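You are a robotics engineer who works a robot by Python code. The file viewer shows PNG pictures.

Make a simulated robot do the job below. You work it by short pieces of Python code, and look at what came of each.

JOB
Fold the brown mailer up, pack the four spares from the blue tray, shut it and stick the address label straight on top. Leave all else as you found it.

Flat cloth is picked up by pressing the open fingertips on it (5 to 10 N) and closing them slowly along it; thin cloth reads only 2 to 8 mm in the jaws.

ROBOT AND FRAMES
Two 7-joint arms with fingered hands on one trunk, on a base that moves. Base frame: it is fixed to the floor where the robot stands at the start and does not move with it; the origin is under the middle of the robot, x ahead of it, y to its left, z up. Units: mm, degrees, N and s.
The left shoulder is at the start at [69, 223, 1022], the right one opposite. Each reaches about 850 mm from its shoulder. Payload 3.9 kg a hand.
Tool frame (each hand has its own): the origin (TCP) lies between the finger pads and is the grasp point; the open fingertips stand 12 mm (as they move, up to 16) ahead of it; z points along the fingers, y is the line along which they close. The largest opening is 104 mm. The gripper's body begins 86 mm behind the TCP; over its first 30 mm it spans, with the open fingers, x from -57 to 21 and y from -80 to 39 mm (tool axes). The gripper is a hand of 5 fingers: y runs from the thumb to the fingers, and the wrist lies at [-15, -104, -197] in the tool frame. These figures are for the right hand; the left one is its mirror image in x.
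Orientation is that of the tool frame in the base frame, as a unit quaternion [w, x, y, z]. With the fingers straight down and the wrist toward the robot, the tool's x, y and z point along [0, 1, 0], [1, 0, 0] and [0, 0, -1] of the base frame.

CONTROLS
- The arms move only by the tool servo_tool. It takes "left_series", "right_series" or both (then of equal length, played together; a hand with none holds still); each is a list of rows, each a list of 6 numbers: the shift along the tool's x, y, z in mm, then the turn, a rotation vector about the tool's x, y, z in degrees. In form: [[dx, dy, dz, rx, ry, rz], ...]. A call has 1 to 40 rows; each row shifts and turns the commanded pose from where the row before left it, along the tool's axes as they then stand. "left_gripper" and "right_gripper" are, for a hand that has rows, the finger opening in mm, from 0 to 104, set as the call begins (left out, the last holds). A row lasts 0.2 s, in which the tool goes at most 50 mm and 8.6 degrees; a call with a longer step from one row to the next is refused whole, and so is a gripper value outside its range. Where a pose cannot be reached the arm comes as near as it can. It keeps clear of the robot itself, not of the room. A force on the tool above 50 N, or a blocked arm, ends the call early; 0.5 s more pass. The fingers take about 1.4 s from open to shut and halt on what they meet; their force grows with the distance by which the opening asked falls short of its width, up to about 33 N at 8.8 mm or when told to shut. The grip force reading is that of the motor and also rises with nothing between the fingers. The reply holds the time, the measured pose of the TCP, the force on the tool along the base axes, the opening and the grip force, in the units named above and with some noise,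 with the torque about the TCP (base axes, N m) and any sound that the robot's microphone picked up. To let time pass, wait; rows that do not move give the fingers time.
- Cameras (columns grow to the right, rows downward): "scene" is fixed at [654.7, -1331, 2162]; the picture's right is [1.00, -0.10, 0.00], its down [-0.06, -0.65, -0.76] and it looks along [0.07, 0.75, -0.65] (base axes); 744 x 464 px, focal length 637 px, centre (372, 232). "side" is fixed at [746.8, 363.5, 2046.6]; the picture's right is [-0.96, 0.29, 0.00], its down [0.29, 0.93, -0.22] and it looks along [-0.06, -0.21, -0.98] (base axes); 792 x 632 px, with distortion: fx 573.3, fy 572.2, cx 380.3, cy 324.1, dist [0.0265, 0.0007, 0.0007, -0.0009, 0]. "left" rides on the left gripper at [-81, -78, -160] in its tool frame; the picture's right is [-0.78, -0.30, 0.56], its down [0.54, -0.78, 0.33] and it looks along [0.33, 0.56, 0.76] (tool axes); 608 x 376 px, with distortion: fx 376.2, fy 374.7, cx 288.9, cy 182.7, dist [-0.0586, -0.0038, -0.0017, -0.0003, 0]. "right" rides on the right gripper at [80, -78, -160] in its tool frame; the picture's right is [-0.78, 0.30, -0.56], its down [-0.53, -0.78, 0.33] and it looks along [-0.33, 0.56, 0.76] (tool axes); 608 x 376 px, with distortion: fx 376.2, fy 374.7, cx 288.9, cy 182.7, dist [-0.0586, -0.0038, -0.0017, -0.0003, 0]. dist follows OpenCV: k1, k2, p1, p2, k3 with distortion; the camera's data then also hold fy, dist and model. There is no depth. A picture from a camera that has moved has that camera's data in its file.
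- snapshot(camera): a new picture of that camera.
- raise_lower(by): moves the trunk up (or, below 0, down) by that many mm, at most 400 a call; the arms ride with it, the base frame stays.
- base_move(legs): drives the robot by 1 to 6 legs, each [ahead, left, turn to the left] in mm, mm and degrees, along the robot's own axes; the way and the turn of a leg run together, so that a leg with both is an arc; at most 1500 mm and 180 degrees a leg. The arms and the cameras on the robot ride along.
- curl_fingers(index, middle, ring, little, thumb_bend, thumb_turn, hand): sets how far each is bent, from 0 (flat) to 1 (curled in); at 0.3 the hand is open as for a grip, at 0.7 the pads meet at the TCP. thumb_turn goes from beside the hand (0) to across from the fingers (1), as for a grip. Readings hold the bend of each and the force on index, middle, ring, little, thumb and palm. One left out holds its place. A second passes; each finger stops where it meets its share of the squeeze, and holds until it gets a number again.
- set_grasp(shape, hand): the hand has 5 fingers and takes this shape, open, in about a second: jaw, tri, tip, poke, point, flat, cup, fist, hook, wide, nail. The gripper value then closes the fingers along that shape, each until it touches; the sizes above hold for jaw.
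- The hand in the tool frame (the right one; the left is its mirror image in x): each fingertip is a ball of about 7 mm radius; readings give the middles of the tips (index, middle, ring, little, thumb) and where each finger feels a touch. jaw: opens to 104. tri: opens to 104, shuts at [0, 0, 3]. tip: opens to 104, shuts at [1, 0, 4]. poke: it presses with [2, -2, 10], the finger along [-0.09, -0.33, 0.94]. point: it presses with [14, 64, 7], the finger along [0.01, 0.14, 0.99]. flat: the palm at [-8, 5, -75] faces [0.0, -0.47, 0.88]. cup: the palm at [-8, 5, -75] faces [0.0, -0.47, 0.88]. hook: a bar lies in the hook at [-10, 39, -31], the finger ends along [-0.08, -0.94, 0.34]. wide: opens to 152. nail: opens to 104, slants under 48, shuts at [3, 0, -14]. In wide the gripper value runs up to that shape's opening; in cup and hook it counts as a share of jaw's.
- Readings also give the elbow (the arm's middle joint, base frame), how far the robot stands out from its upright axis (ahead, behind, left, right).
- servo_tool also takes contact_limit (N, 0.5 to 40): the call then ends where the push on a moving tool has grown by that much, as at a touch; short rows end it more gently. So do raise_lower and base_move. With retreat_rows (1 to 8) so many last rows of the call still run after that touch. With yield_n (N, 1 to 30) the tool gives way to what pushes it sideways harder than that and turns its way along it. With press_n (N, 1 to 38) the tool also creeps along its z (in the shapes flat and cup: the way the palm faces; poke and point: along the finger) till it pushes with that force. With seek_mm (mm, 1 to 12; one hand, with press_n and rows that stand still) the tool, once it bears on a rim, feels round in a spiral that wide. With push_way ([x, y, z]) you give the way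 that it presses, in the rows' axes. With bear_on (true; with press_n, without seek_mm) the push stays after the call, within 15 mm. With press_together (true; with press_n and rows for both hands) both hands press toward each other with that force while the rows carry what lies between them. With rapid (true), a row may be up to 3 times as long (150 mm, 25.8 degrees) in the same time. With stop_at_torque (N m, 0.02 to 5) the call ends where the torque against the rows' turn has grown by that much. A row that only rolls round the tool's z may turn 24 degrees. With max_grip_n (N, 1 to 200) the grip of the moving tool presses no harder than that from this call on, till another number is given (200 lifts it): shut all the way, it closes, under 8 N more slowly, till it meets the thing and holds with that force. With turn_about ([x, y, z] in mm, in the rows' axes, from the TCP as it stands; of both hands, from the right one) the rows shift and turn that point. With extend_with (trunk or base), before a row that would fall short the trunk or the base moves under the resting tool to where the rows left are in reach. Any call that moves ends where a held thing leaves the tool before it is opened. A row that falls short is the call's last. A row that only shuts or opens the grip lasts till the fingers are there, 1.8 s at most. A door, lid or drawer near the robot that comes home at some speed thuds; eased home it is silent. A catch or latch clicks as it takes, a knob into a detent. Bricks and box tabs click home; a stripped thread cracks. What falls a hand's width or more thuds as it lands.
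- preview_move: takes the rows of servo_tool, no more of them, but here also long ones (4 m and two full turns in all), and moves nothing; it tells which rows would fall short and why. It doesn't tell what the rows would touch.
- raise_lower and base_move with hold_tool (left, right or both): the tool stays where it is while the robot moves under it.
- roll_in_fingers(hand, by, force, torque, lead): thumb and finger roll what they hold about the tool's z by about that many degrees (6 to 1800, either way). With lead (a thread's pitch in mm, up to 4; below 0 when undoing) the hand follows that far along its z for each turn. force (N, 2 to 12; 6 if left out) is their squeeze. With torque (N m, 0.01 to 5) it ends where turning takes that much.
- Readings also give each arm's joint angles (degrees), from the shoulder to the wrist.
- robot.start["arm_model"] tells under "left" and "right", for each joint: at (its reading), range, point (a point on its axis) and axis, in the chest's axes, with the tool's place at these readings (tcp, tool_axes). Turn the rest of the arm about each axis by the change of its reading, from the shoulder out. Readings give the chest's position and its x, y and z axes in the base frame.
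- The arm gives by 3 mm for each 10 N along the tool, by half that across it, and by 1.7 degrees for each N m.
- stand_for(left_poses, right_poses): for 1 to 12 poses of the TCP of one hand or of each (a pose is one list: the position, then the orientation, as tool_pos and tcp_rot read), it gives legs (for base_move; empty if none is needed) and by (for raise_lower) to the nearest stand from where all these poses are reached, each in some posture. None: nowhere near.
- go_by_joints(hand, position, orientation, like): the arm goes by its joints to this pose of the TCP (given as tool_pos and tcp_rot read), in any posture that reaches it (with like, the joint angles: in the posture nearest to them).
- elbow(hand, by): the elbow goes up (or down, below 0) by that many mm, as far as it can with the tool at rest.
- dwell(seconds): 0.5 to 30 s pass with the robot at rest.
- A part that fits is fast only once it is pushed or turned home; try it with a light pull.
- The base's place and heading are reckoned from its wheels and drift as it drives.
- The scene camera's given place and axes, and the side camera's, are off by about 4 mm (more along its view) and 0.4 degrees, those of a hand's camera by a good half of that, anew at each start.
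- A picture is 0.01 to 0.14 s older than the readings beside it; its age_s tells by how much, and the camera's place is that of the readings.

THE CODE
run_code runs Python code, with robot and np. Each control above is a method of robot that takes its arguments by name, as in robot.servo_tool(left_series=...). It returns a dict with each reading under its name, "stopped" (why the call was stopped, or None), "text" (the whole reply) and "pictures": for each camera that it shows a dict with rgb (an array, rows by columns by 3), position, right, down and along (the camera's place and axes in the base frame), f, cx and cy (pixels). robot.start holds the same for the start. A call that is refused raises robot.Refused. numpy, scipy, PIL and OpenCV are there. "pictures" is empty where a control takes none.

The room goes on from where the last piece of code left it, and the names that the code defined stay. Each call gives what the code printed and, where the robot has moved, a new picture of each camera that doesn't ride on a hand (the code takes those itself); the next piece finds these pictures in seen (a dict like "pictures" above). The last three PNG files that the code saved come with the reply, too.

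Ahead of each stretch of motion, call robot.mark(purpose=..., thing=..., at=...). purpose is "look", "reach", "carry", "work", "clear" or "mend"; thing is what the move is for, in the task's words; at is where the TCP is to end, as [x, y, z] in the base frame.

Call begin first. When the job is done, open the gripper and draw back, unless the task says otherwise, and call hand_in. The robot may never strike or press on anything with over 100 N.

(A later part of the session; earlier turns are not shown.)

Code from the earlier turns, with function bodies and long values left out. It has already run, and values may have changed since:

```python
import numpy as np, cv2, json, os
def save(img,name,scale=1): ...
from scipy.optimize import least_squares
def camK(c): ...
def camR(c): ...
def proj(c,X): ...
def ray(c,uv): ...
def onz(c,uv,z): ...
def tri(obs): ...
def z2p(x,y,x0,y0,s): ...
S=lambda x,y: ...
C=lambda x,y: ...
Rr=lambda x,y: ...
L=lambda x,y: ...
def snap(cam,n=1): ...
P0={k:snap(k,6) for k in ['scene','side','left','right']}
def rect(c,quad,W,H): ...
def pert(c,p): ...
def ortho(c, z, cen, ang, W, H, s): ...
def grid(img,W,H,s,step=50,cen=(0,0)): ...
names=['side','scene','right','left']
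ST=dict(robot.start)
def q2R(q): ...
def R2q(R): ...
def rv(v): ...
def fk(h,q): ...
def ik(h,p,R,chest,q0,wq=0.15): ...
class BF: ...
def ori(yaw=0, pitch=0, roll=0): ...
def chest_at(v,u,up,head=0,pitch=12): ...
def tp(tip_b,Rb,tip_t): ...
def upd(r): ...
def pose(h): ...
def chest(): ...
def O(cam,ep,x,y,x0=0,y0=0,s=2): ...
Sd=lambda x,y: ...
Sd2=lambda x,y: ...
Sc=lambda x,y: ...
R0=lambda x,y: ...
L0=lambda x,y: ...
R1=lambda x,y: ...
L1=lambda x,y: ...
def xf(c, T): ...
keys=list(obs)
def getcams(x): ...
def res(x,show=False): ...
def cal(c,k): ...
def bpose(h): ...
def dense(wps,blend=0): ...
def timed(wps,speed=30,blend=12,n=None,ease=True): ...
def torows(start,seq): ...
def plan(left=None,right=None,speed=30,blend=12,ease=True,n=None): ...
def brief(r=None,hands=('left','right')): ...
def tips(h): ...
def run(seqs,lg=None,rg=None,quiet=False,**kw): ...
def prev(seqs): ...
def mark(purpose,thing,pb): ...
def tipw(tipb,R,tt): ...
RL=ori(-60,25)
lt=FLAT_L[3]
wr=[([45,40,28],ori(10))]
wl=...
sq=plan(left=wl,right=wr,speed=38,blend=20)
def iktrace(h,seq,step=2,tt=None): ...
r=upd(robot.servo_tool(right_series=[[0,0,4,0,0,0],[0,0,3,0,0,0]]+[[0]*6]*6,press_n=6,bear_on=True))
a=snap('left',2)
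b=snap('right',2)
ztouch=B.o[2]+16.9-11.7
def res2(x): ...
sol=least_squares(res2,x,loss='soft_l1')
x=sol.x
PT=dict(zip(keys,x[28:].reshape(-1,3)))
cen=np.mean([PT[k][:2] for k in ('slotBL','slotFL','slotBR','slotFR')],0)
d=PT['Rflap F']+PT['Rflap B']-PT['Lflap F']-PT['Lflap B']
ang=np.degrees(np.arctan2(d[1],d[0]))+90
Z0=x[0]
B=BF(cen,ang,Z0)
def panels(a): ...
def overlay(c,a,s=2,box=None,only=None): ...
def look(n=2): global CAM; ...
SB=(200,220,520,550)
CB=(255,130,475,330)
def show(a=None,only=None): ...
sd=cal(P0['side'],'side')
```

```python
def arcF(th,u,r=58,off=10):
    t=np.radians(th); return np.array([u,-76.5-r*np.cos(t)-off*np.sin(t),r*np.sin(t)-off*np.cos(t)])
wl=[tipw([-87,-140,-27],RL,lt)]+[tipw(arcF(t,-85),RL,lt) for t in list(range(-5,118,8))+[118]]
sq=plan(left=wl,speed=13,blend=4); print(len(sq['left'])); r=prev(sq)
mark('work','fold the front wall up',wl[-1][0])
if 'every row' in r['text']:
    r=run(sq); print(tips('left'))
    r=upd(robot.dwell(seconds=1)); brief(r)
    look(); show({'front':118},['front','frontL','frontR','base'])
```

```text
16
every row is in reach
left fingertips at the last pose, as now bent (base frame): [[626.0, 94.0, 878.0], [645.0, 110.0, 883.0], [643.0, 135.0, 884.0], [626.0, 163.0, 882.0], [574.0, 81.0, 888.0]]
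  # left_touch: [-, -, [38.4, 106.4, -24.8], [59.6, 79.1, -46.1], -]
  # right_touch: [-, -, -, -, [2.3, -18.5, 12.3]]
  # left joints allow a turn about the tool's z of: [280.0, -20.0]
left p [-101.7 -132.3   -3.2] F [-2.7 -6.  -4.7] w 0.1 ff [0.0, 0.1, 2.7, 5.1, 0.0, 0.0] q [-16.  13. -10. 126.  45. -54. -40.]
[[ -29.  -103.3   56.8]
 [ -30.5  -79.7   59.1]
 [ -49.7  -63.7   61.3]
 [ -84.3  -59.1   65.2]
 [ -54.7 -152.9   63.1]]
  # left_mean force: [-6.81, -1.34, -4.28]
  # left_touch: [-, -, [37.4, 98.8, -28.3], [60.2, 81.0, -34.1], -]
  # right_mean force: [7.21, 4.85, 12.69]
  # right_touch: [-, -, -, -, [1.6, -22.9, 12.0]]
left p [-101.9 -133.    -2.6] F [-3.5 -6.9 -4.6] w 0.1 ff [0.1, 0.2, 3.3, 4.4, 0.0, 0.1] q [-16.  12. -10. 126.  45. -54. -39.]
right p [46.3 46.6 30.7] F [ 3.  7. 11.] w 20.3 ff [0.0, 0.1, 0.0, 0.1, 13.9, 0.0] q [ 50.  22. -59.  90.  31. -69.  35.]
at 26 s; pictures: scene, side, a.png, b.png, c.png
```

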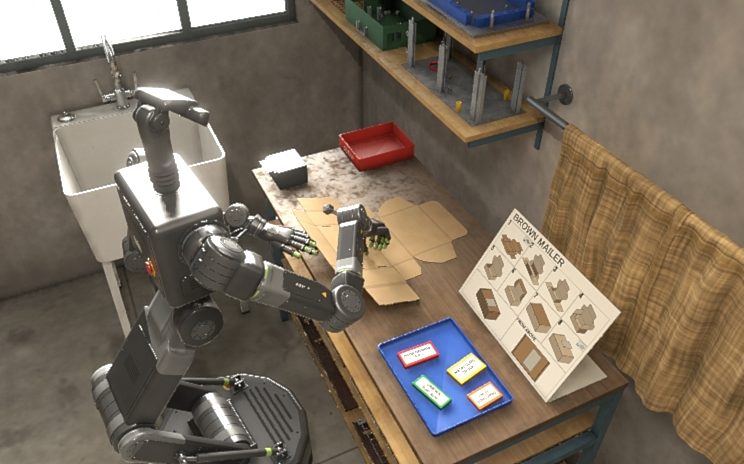

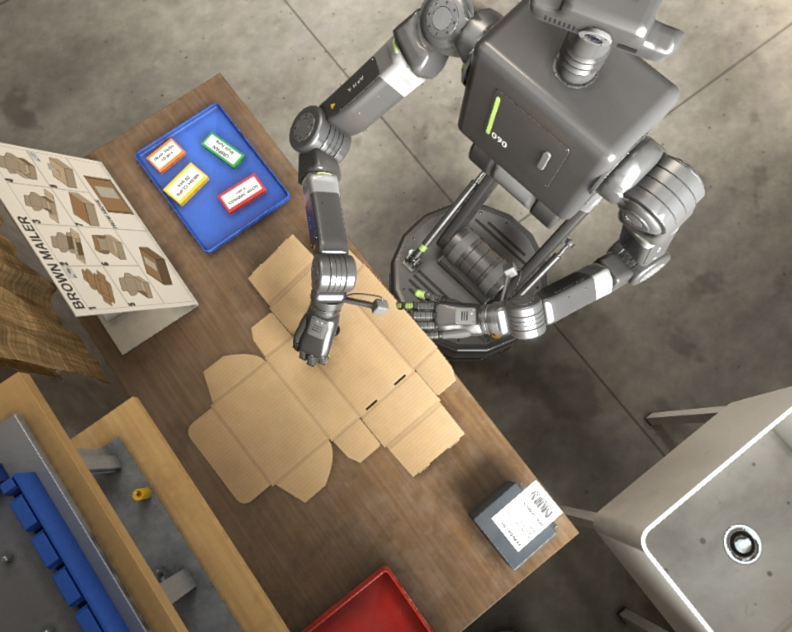

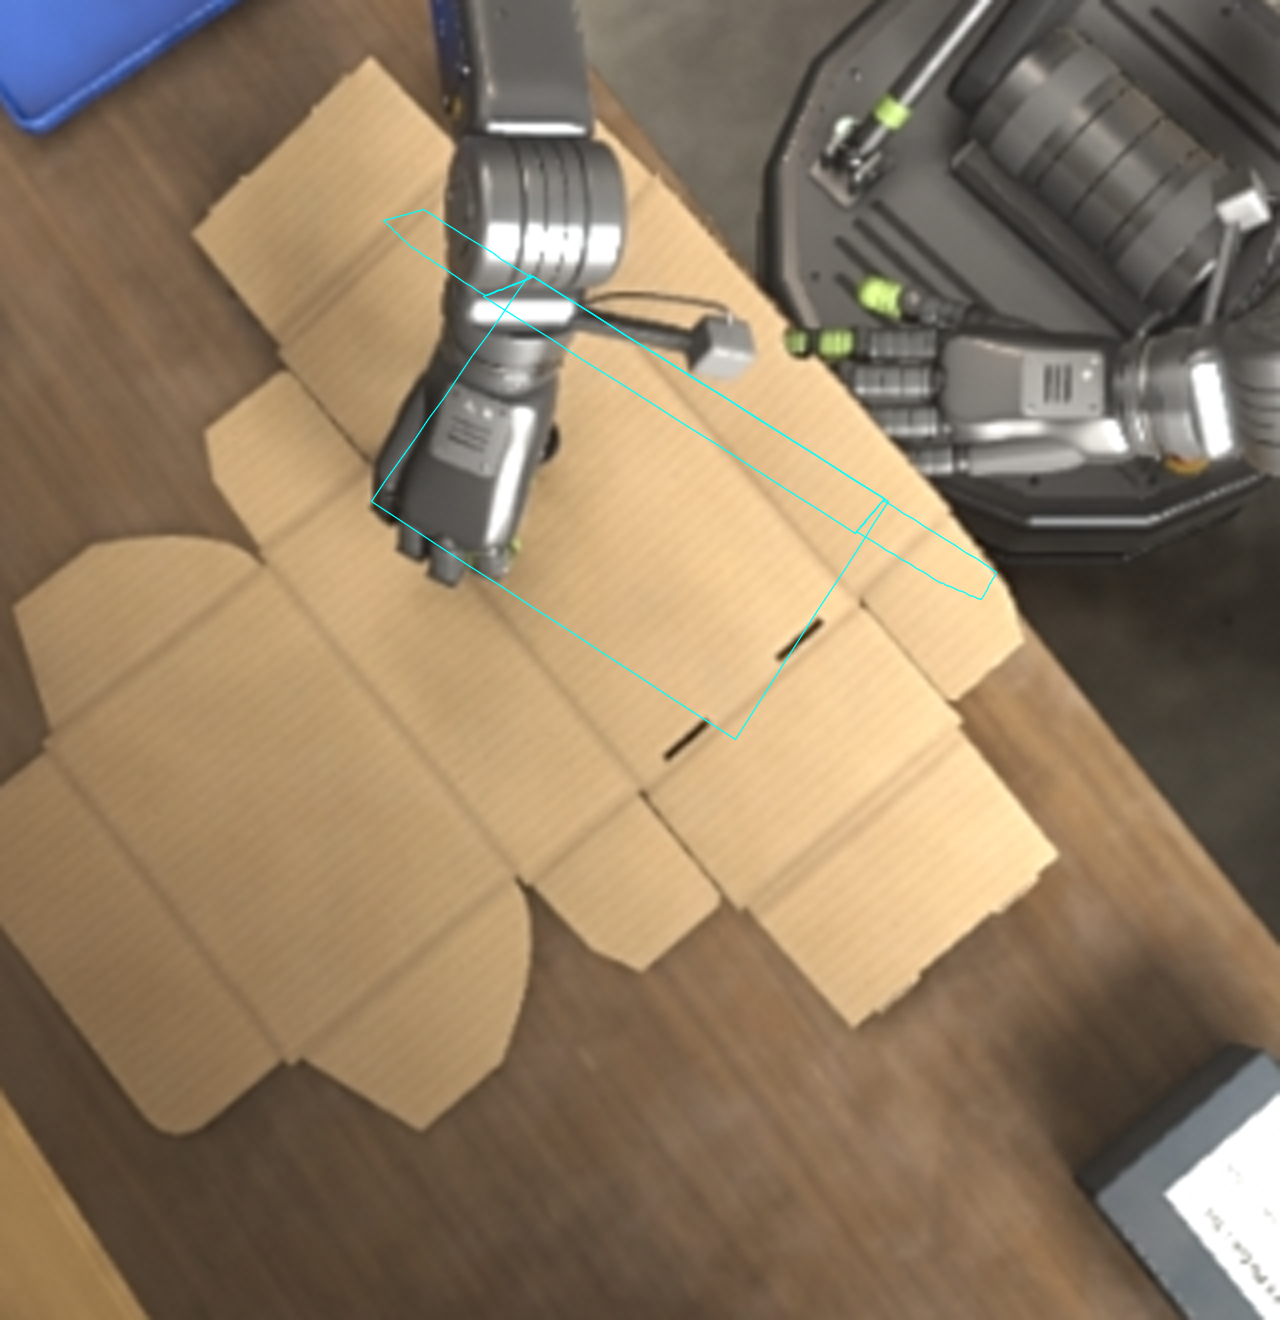

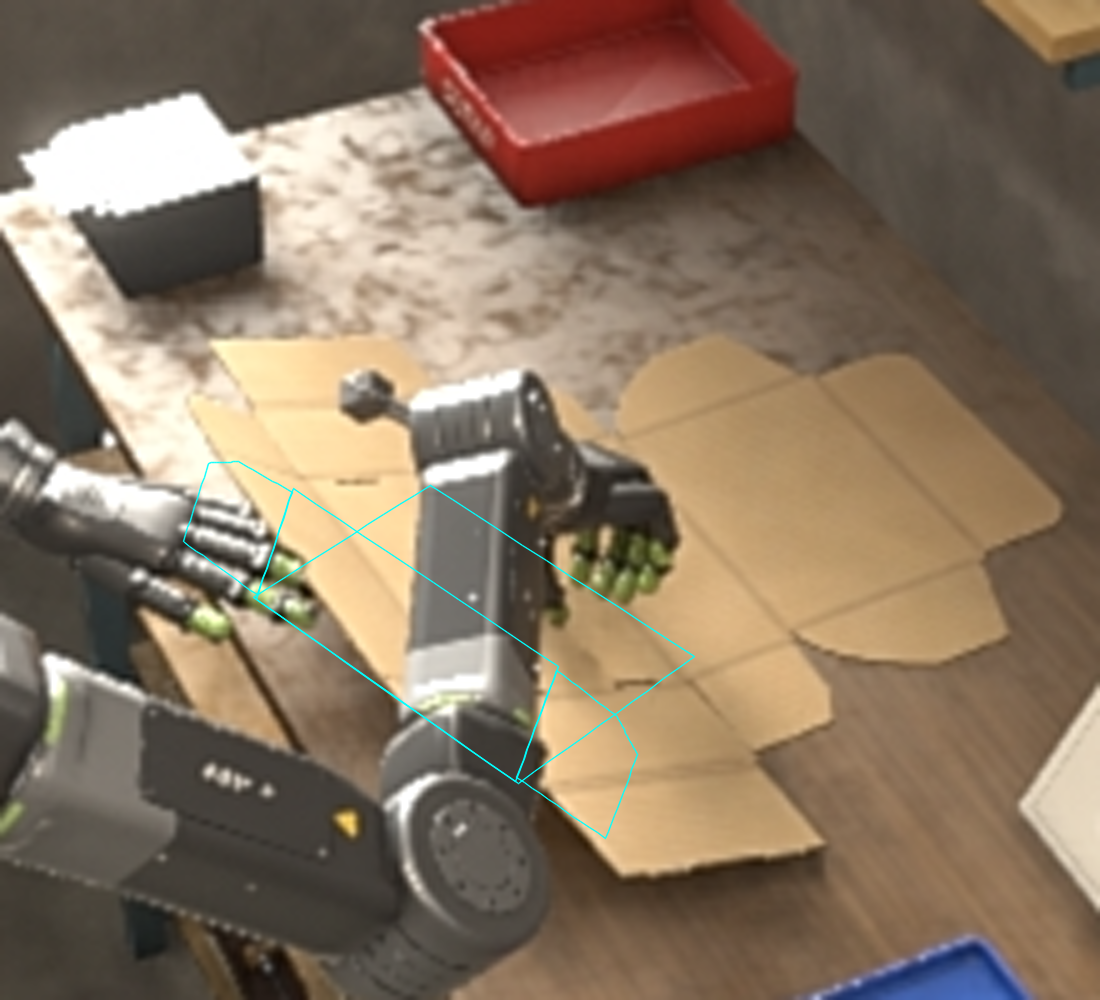

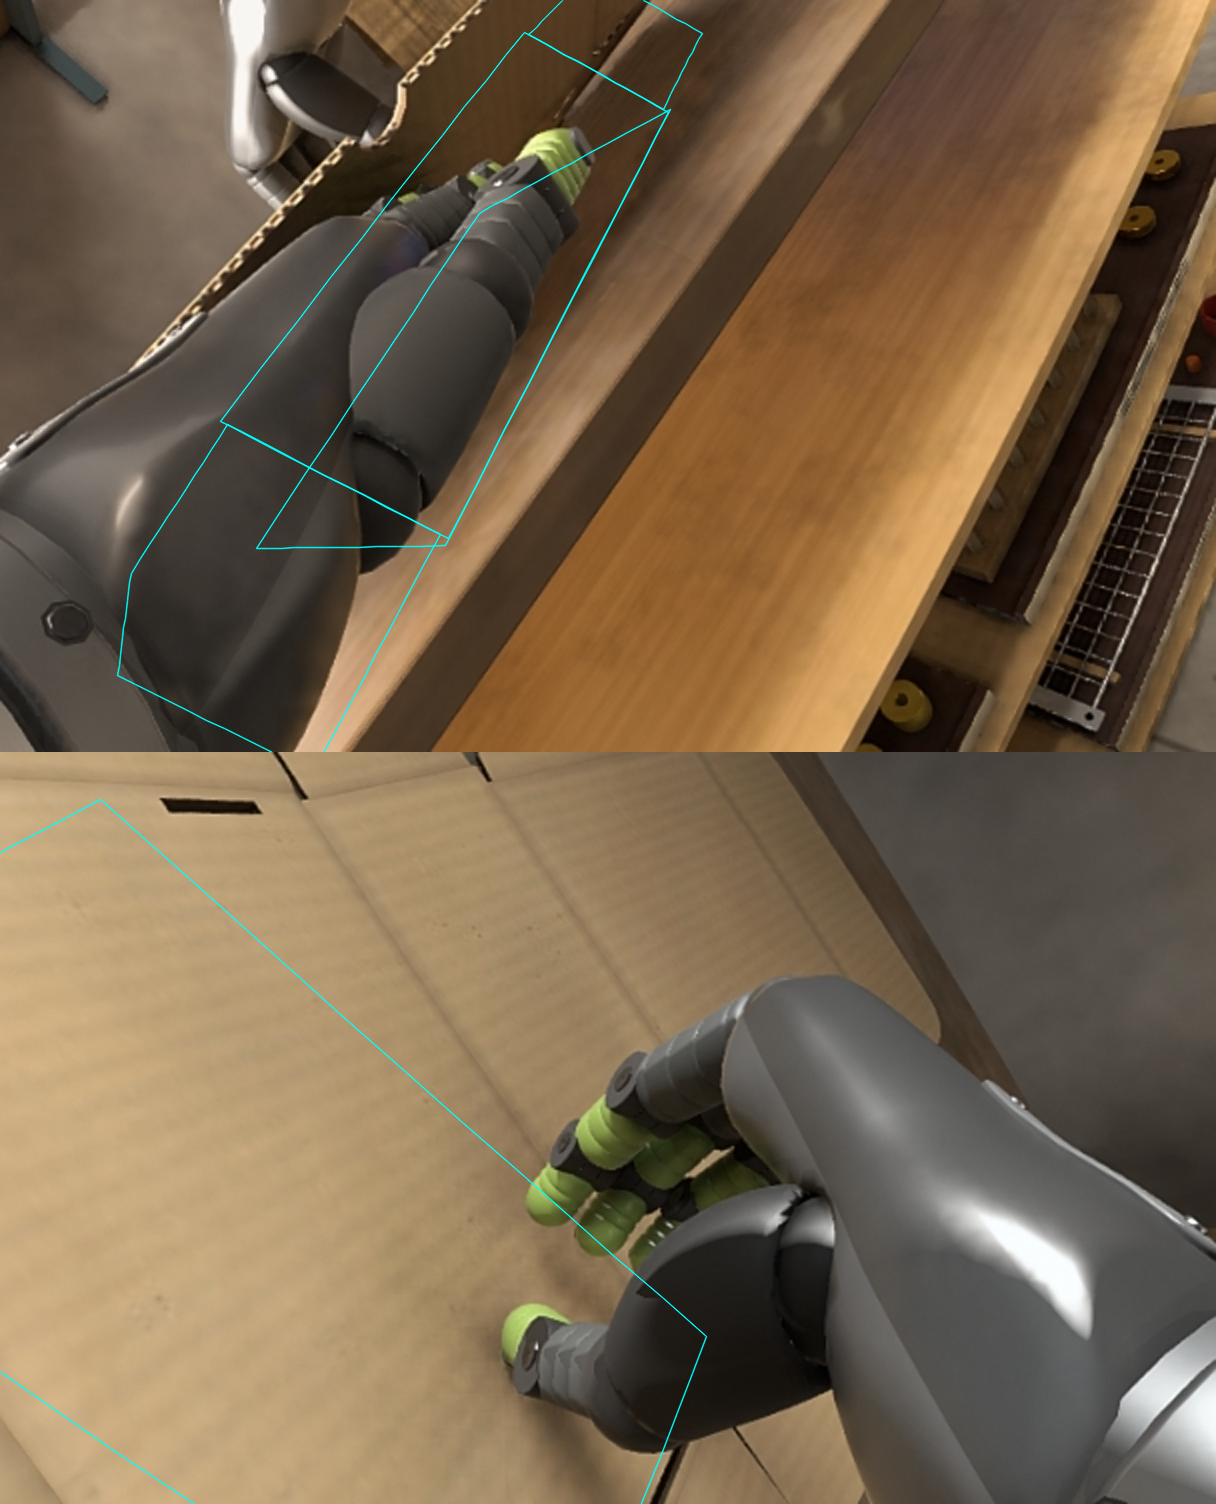

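```python
def panels(a):
    g=lambda k:a.get(k,0.0); out={}
    def H(p,ax,deg):
        R=rv(np.array(ax)*deg); p=np.array(p,float); M=np.eye(4); M[:3,:3]=R; M[:3,3]=p-R@p; return M
    def put(n,M,poly): out[n]=np.c_[np.array(poly,float),np.zeros(len(poly))]@M[:3,:3].T+M[:3,3]
    I=np.eye(4); I[:3,:3]=rv([0,0,g('yaw')])@rv([g('rx'),0,0])@rv([0,g('ry'),0]); I[:3,3]=[g('du'),g('dv'),g('dz')]
    put('base',I,[(-117.5,-76.5),(117.5,-76.5),(117.5,76.5),(-117.5,76.5)])
    put('slots',I,[(-111.4,-40.4),(111.4,-40.4),(111.4,40.4),(-111.4,40.4)])
    for n,s in(('front',-1),('back',1)):
        M=I@H([0,s*76.5,0],[s,0,0],g(n)); put(n,M,[(-115,s*76.5),(115,s*76.5),(115,s*154),(-115,s*154)])
        for m,t in(('L',-1),('R',1)):
            put(n+m,M@H([t*115,0,0],[0,-t,0],g(n+m)),[(t*115,s*79.5),(t*187,s*80),(t*187,s*136),(t*164,s*148.5),(t*115,s*151.5)])
    Ml=M@H([0,154,0],[1,0,0],g('lid')); put('lid',Ml,[(-107,154),(107,154),(107,303),(-107,303)])
    put('tuck',Ml@H([0,303,0],[1,0,0],g('tuck')),[(-102,303),(102,303),(102,358),(97,370),(85,375),(-85,375),(-97,370),(-102,358)])
    for m,t in(('L',-1),('R',1)):
        put('wing'+m,Ml@H([t*107,0,0],[0,-t,0],g('wing'+m)),[(t*107,157),(t*122,160),(t*140,171),(t*158,190),(t*175.5,219),(t*175.5,272),(t*107,297)])
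        M=I@H([t*117.5,0,0],[0,-t,0],g('side'+m)); put('side'+m,M,[(t*117.5,-77.5),(t*196,-77.5),(t*196,77.5),(t*117.5,77.5)])
        M=M@H([t*196,0,0],[0,-t,0],g('in'+m)/2+g('sp'+m)); put('spine'+m,M,[(t*196,-73.5),(t*202,-73.5),(t*202,73.5),(t*196,73.5)])
        M=M@H([t*202,0,0],[0,-t,0],g('in'+m)/2-g('sp'+m)); put('in'+m,M,[(t*202,-73.5),(t*278.5,-70.5),(t*278.5,70.5),(t*202,73.5)])
    return out
def px(cam,x,y):
    if cam=='side': return z2p(x,y,SB[0],SB[1],4)
    if cam=='scene': return z2p(x,y,CB[0],CB[1],5)
    return z2p(x,y-(752 if cam=='right' else 0),0,0,2)
def fit(obs,free,a0,prior=0.01):
    # obs: (cam, panel, vertex, x, y) in the pictures of show(); vertex (i,j) = a point on that edge
    def f(v):
        a=dict(a0); a.update(zip(free,v)); pn=panels(a); r=[]
        for cam,n,i,x,y in obs:
            uv=px(cam,x,y); c=CAM[cam]
            if isinstance(i,tuple):
                d=ray(c,uv)[0]; A,Bp=B.w(pn[n][list(i)]); nn=np.cross(A-c['position'],Bp-c['position']); r+=[c['f']*d@nn/np.linalg.norm(nn),0]
            else: r+=list(proj(c,B.w(pn[n][i]))[0]-uv)
        return np.r_[r,prior*(v-v0)]
    v0=np.array([a0.get(k,0.) for k in free],float); s=least_squares(f,v0,loss='soft_l1')
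    a=dict(a0); a.update({k:round(float(t),1) for k,t in zip(free,s.x)})
    print(a); print('res',np.linalg.norm(f(s.x)[:2*len(obs)].reshape(-1,2),axis=1)); return a
ob=[('side','base',0,862,602),('side','base',3,641,792),('side','inL',1,1057,854),('side','inL',2,853,1027),('side','inR',1,372,57),('side','inR',2,193,236),
('side','wingL',5,423,1131),('side','wingR',5,14,609),('side','front',3,948,515),('side','front',2,657,175),('side','back',3,530,886),('side','lid',3,291,1064),('side','lid',2,45,745),('side','frontL',2,1023,641),
('scene','inL',1,208,340),('scene','inR',1,620,877),('scene','inR',2,823,845),('scene','base',2,693,682),('scene','wingR',5,1007,635),('scene','wingL',5,718,336),('scene','lid',2,985,555),('scene','lid',3,815,376),('scene','frontL',2,191,397),
('right','base',3,305,798),('right','lid',0,490,780),('left','front',(2,3),420,68),('left','front',(2,3),200,295)]
A=fit(ob,['du','dv','dz','yaw','rx','ry','front','back','lid'],{'yaw':-20,'rx':-15,'front':15})
show(A)
print(panels(A)['front'],panels(A)['base'],panels(A)['lid']); print(tips('left'),tips('right'))
```

```text
{'yaw': -17.0, 'rx': -18.9, 'front': 21.0, 'du': -1.0, 'dv': 22.9, 'dz': 24.1, 'ry': -0.4, 'back': 20.0, 'lid': -2.5}
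res [1.5 0.5 0.2 0.5 0.3 0.7 0.6 0.5 1.1 0.7 1.1 0.1 0.7 0.3 1.1 0.9 1.4 0.3 0.8 0.5 1.  0.9 0.7 5.2 0.3 1.6 1.6]
[[-132.2  -12.9   48.1]
 [  87.9  -79.7   49.6]
 [  70.3 -136.5   99.4]
 [-149.8  -69.7   97.8]] [[-134.6  -12.2   48.1]
 [  90.3  -80.4   49.7]
 [ 132.6   58.     0.1]
 [ -92.3  126.2   -1.5]] [[-59.8 197.3   0.1]
 [145.  135.2   1.5]
 [188.3 277.8  -2.1]
 [-16.5 339.9  -3.5]]
[[ -30.  -104.6   58.7]
 [ -30.9  -80.1   59.6]
 [ -51.1  -65.9   58.1]
 [ -84.3  -58.7   60.7]
 [ -54.7 -153.4   63.7]] [[37.5 60.2 27. ]
 [53.9 65.  26.2]
 [69.6 67.1 30.8]
 [85.2 71.9 43.1]
 [50.4 28.8 27.7]]
at 26 s; pictures: a.png, b.png, c.png
```

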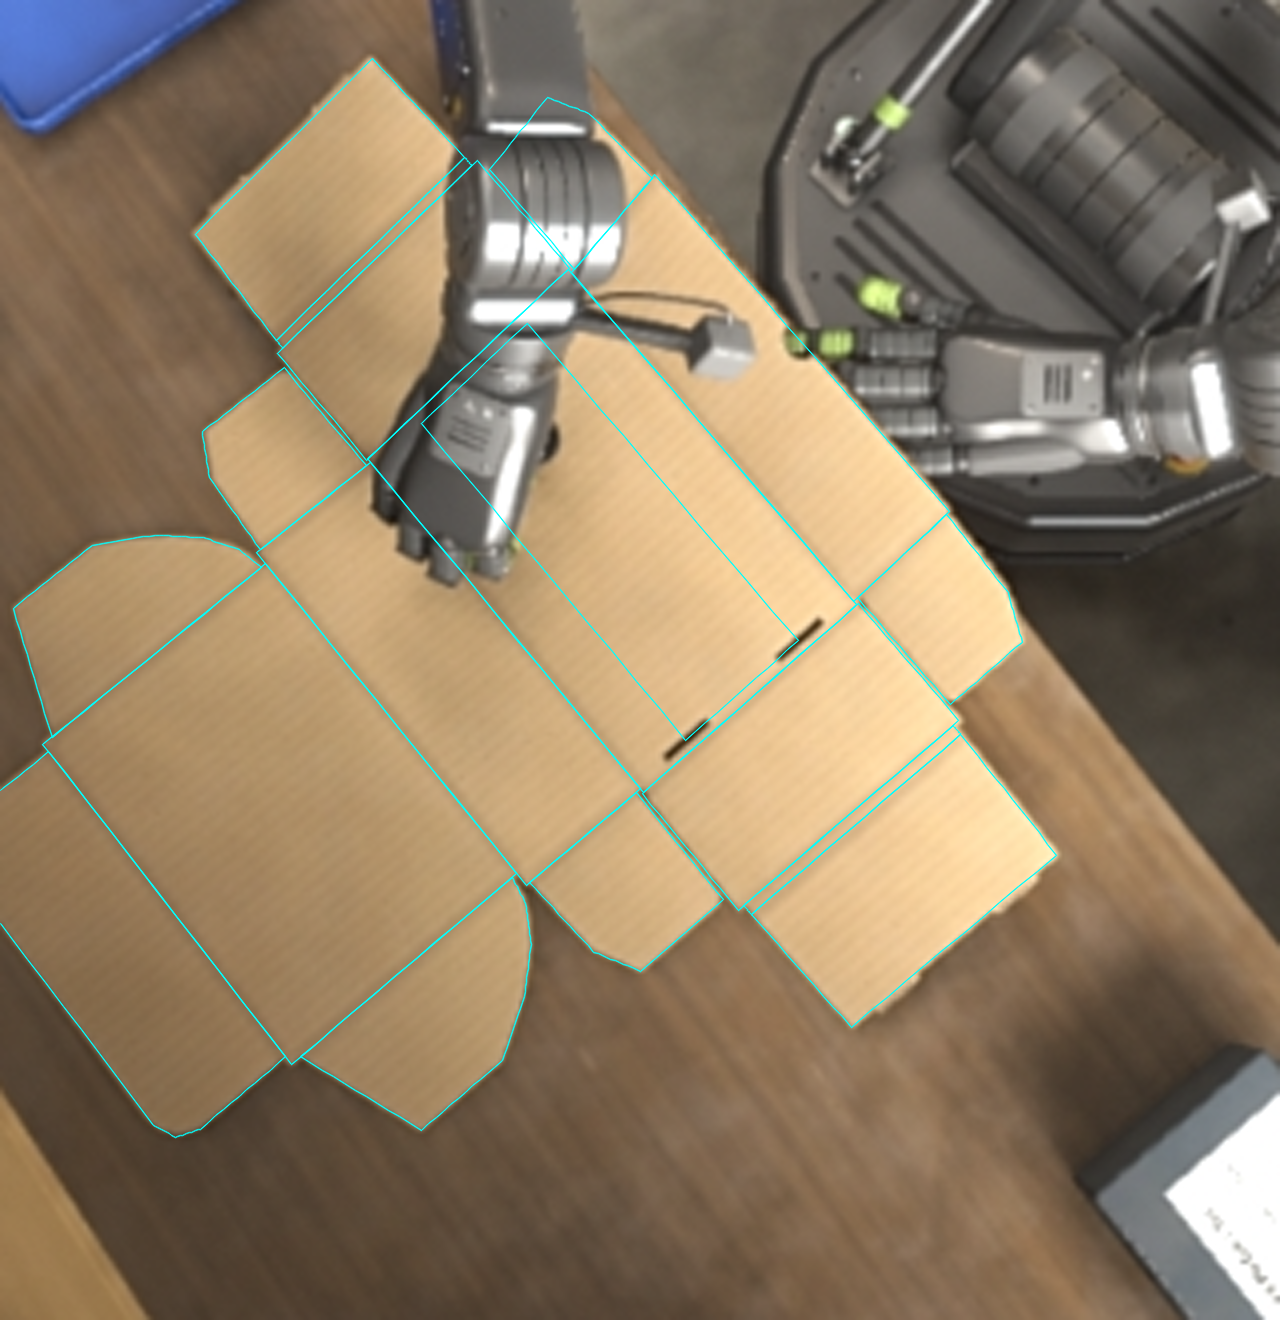

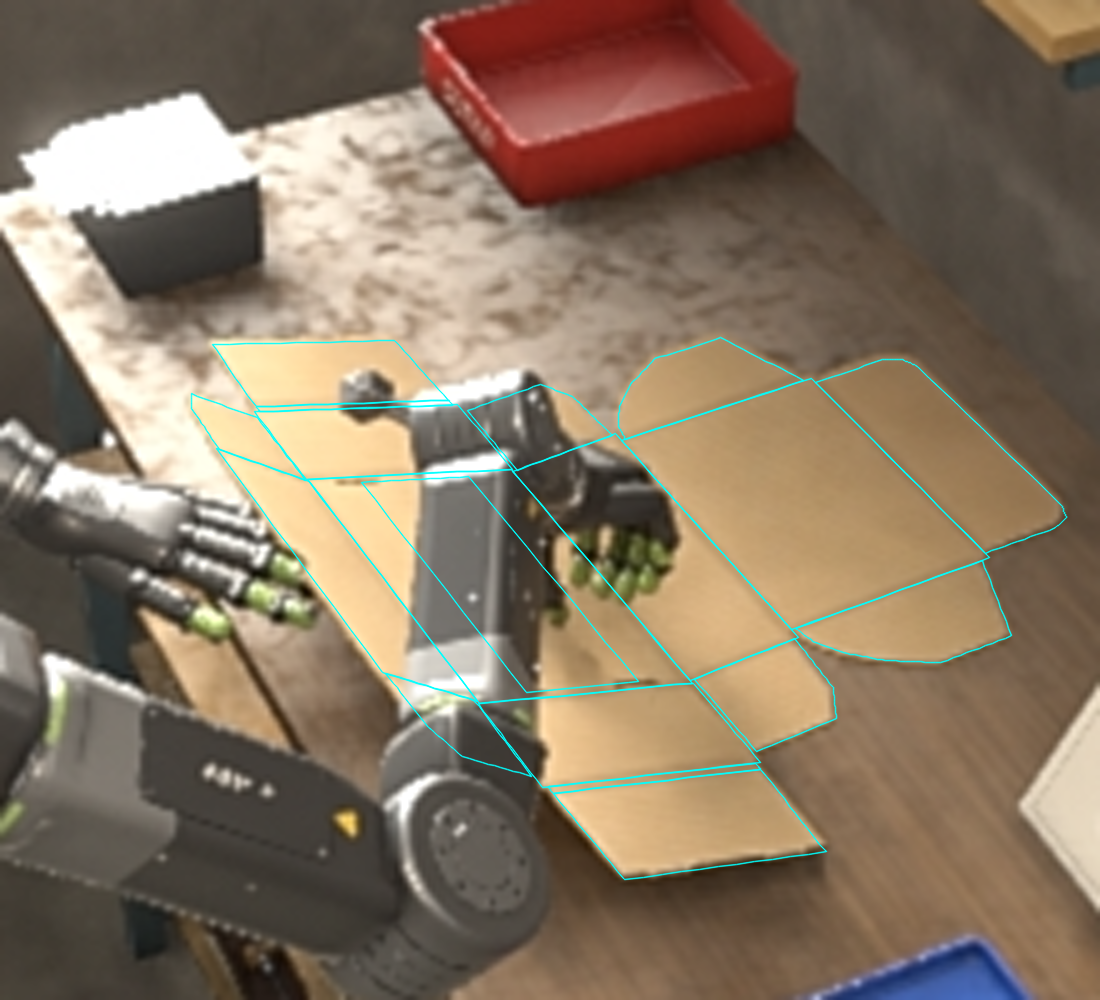

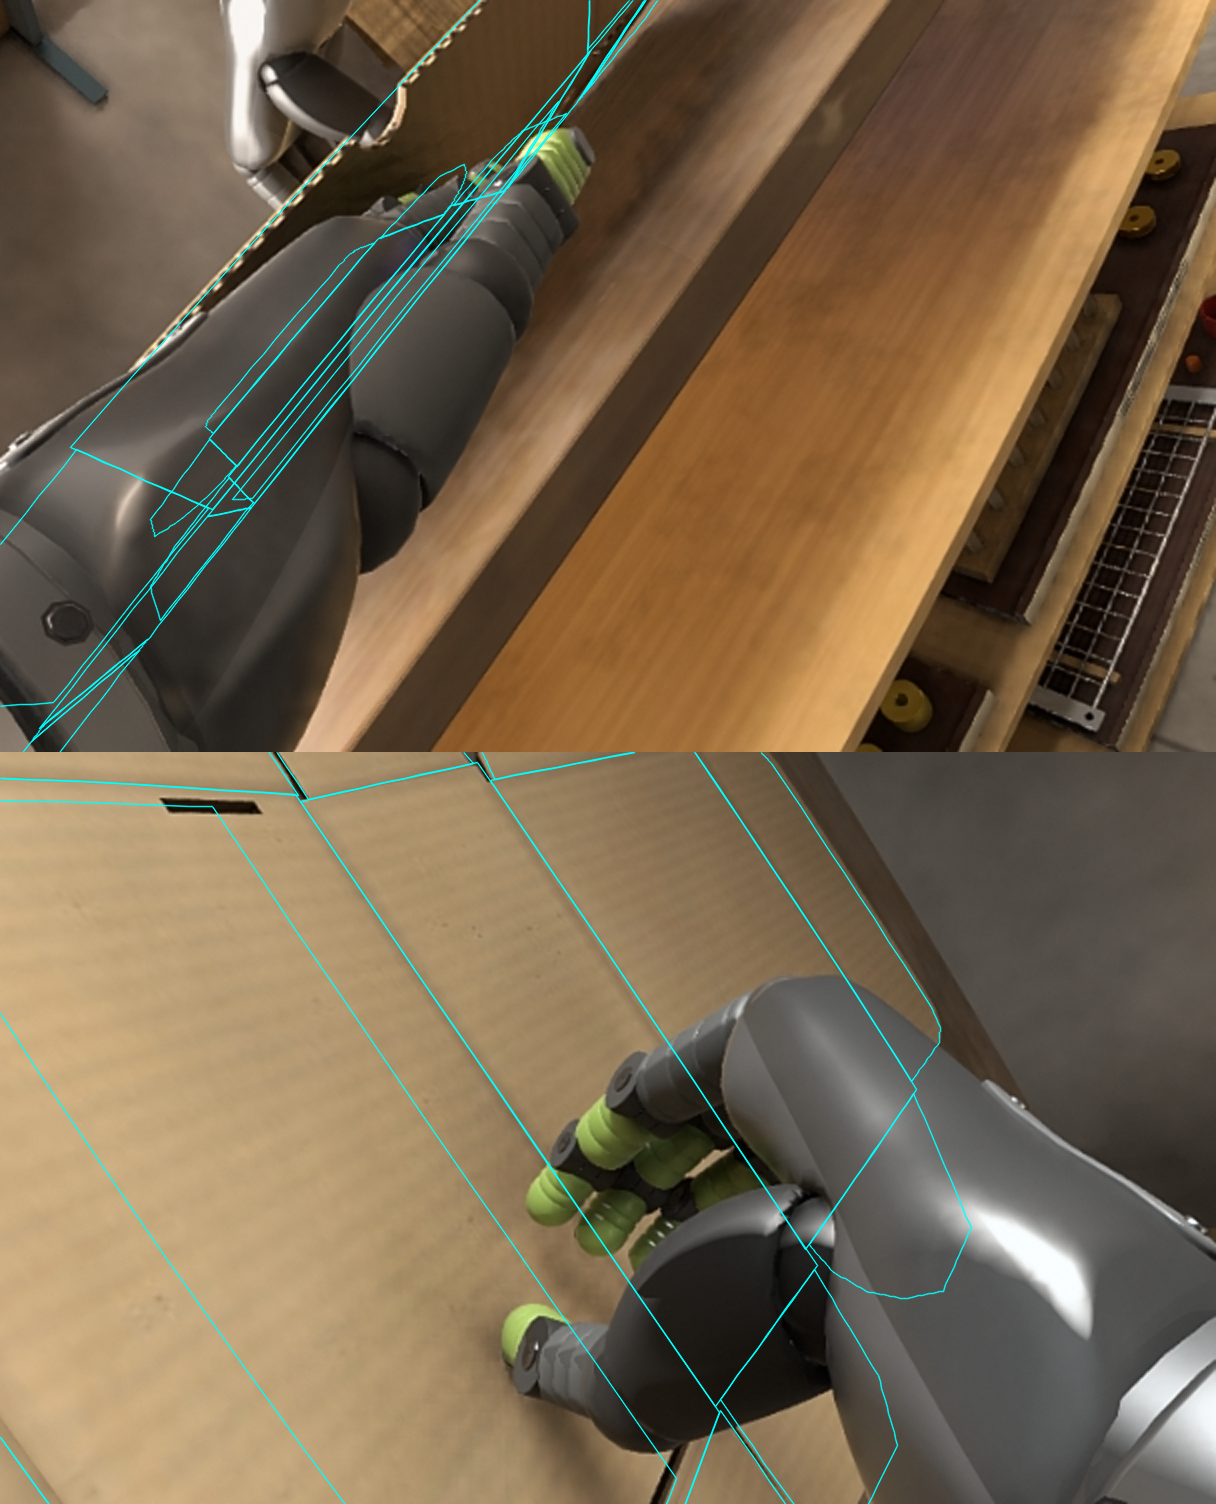

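```python
B0=B
def rebase(a,c=None):
    global B
    c=B.w([a.get('du',0),a.get('dv',0),0]) if c is None else B.w([c[0],c[1],0])
    B=BF(c[:2],B.ang+a.get('yaw',0),Z0); a=dict(a)
    for k in('du','dv','yaw'): a[k]=0.
    print('frame',B.o,round(B.ang,1)); return a
_=rebase(A,(-2.2,18.9))
p,R=bpose('right'); print(p,tips('left'))
s1=timed([(p,R),(p+[0,4,36],R)],6,0,ease=False)
s2=timed([s1[-1],(p+[-5,0,70],R),([-30,0,100],ori(82))],30,15)
sq={'right':s1+s2}; r=prev(sq); iktrace('right',sq['right'],8)
mark('mend','hold the mailer base down',[-30,0,100])
if 'every row' in r['text']:
    r=run({'right':s1}); r=run({'right':s2},rg=104); brief(None,['left']); look(); show()
```

```text
frame [737.6 151.5 823.7] 23.4
[38.3 40.6 30.7] [[   9.6 -126.2   58.7]
 [   1.5 -103.    59.6]
 [ -22.   -95.4   58.1]
 [ -55.8  -98.2   60.7]
 [   0.1 -180.1   63.7]]
every row is in reach
right fingertips at the last pose, as now bent (base frame): [[712.0, 190.0, 911.0], [728.0, 195.0, 911.0], [743.0, 199.0, 915.0], [758.0, 206.0, 927.0], [728.0, 159.0, 912.0]]
[38. 41. 36.] [ 54.  23. -65.  90.  34. -67.  38.] 0 elb [ 358. -201.  203.] wr [100. -46. 232.]
[34. 41. 93.] [ 64.  25. -70.  94.  42. -70.  42.] 0 elb [ 366. -178.  249.] wr [ 96. -46. 289.]
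[-17.   9. 100.] [ 67.  21. -68.  85.  71. -62.  -9.] 0 elb [ 344. -168.  257.] wr [ 87. -13. 297.]
[-30.   0. 100.] [ 68.  19. -70.  80.  81. -63. -23.] 0 elb [ 330. -161.  264.] wr [ 76.   0. 297.]
  # left_touch: [-, -, [38.0, 101.8, -32.8], -, -]
  # right joints allow a turn about the tool's z of: [80.0, -110.0]
right p [39.  39.2 57.6] F [-0.   0.2 -0.8] w 18.1 ff [0.0, 0.0, 0.0, 0.0, 0.0, 0.0] q [ 52.  22. -58.  93.  33. -73.  34.]
  # left_touch: [-, [12.4, 99.2, -36.6], -, -, -]
  # right joints allow a turn about the tool's z of: [110.0, -70.0]
right p [-31.6   0.1 101.5] F [-0.2  0.6  0.1] w 98.2 ff [0.0, 0.1, 0.0, 0.0, 0.0, 0.0] q [ 61.  16. -58.  82.  71. -71. -24.]
left p [ -50.7 -172.    -1.8] F [-0.  -0.3 -0.6] w 0.1 ff [0.0, 0.4, 0.1, 0.0, 0.0, 0.0] q [-16.  12. -10. 126.  44. -54. -39.]
at 32 s; pictures: scene, side, a.png, b.png, c.png
```

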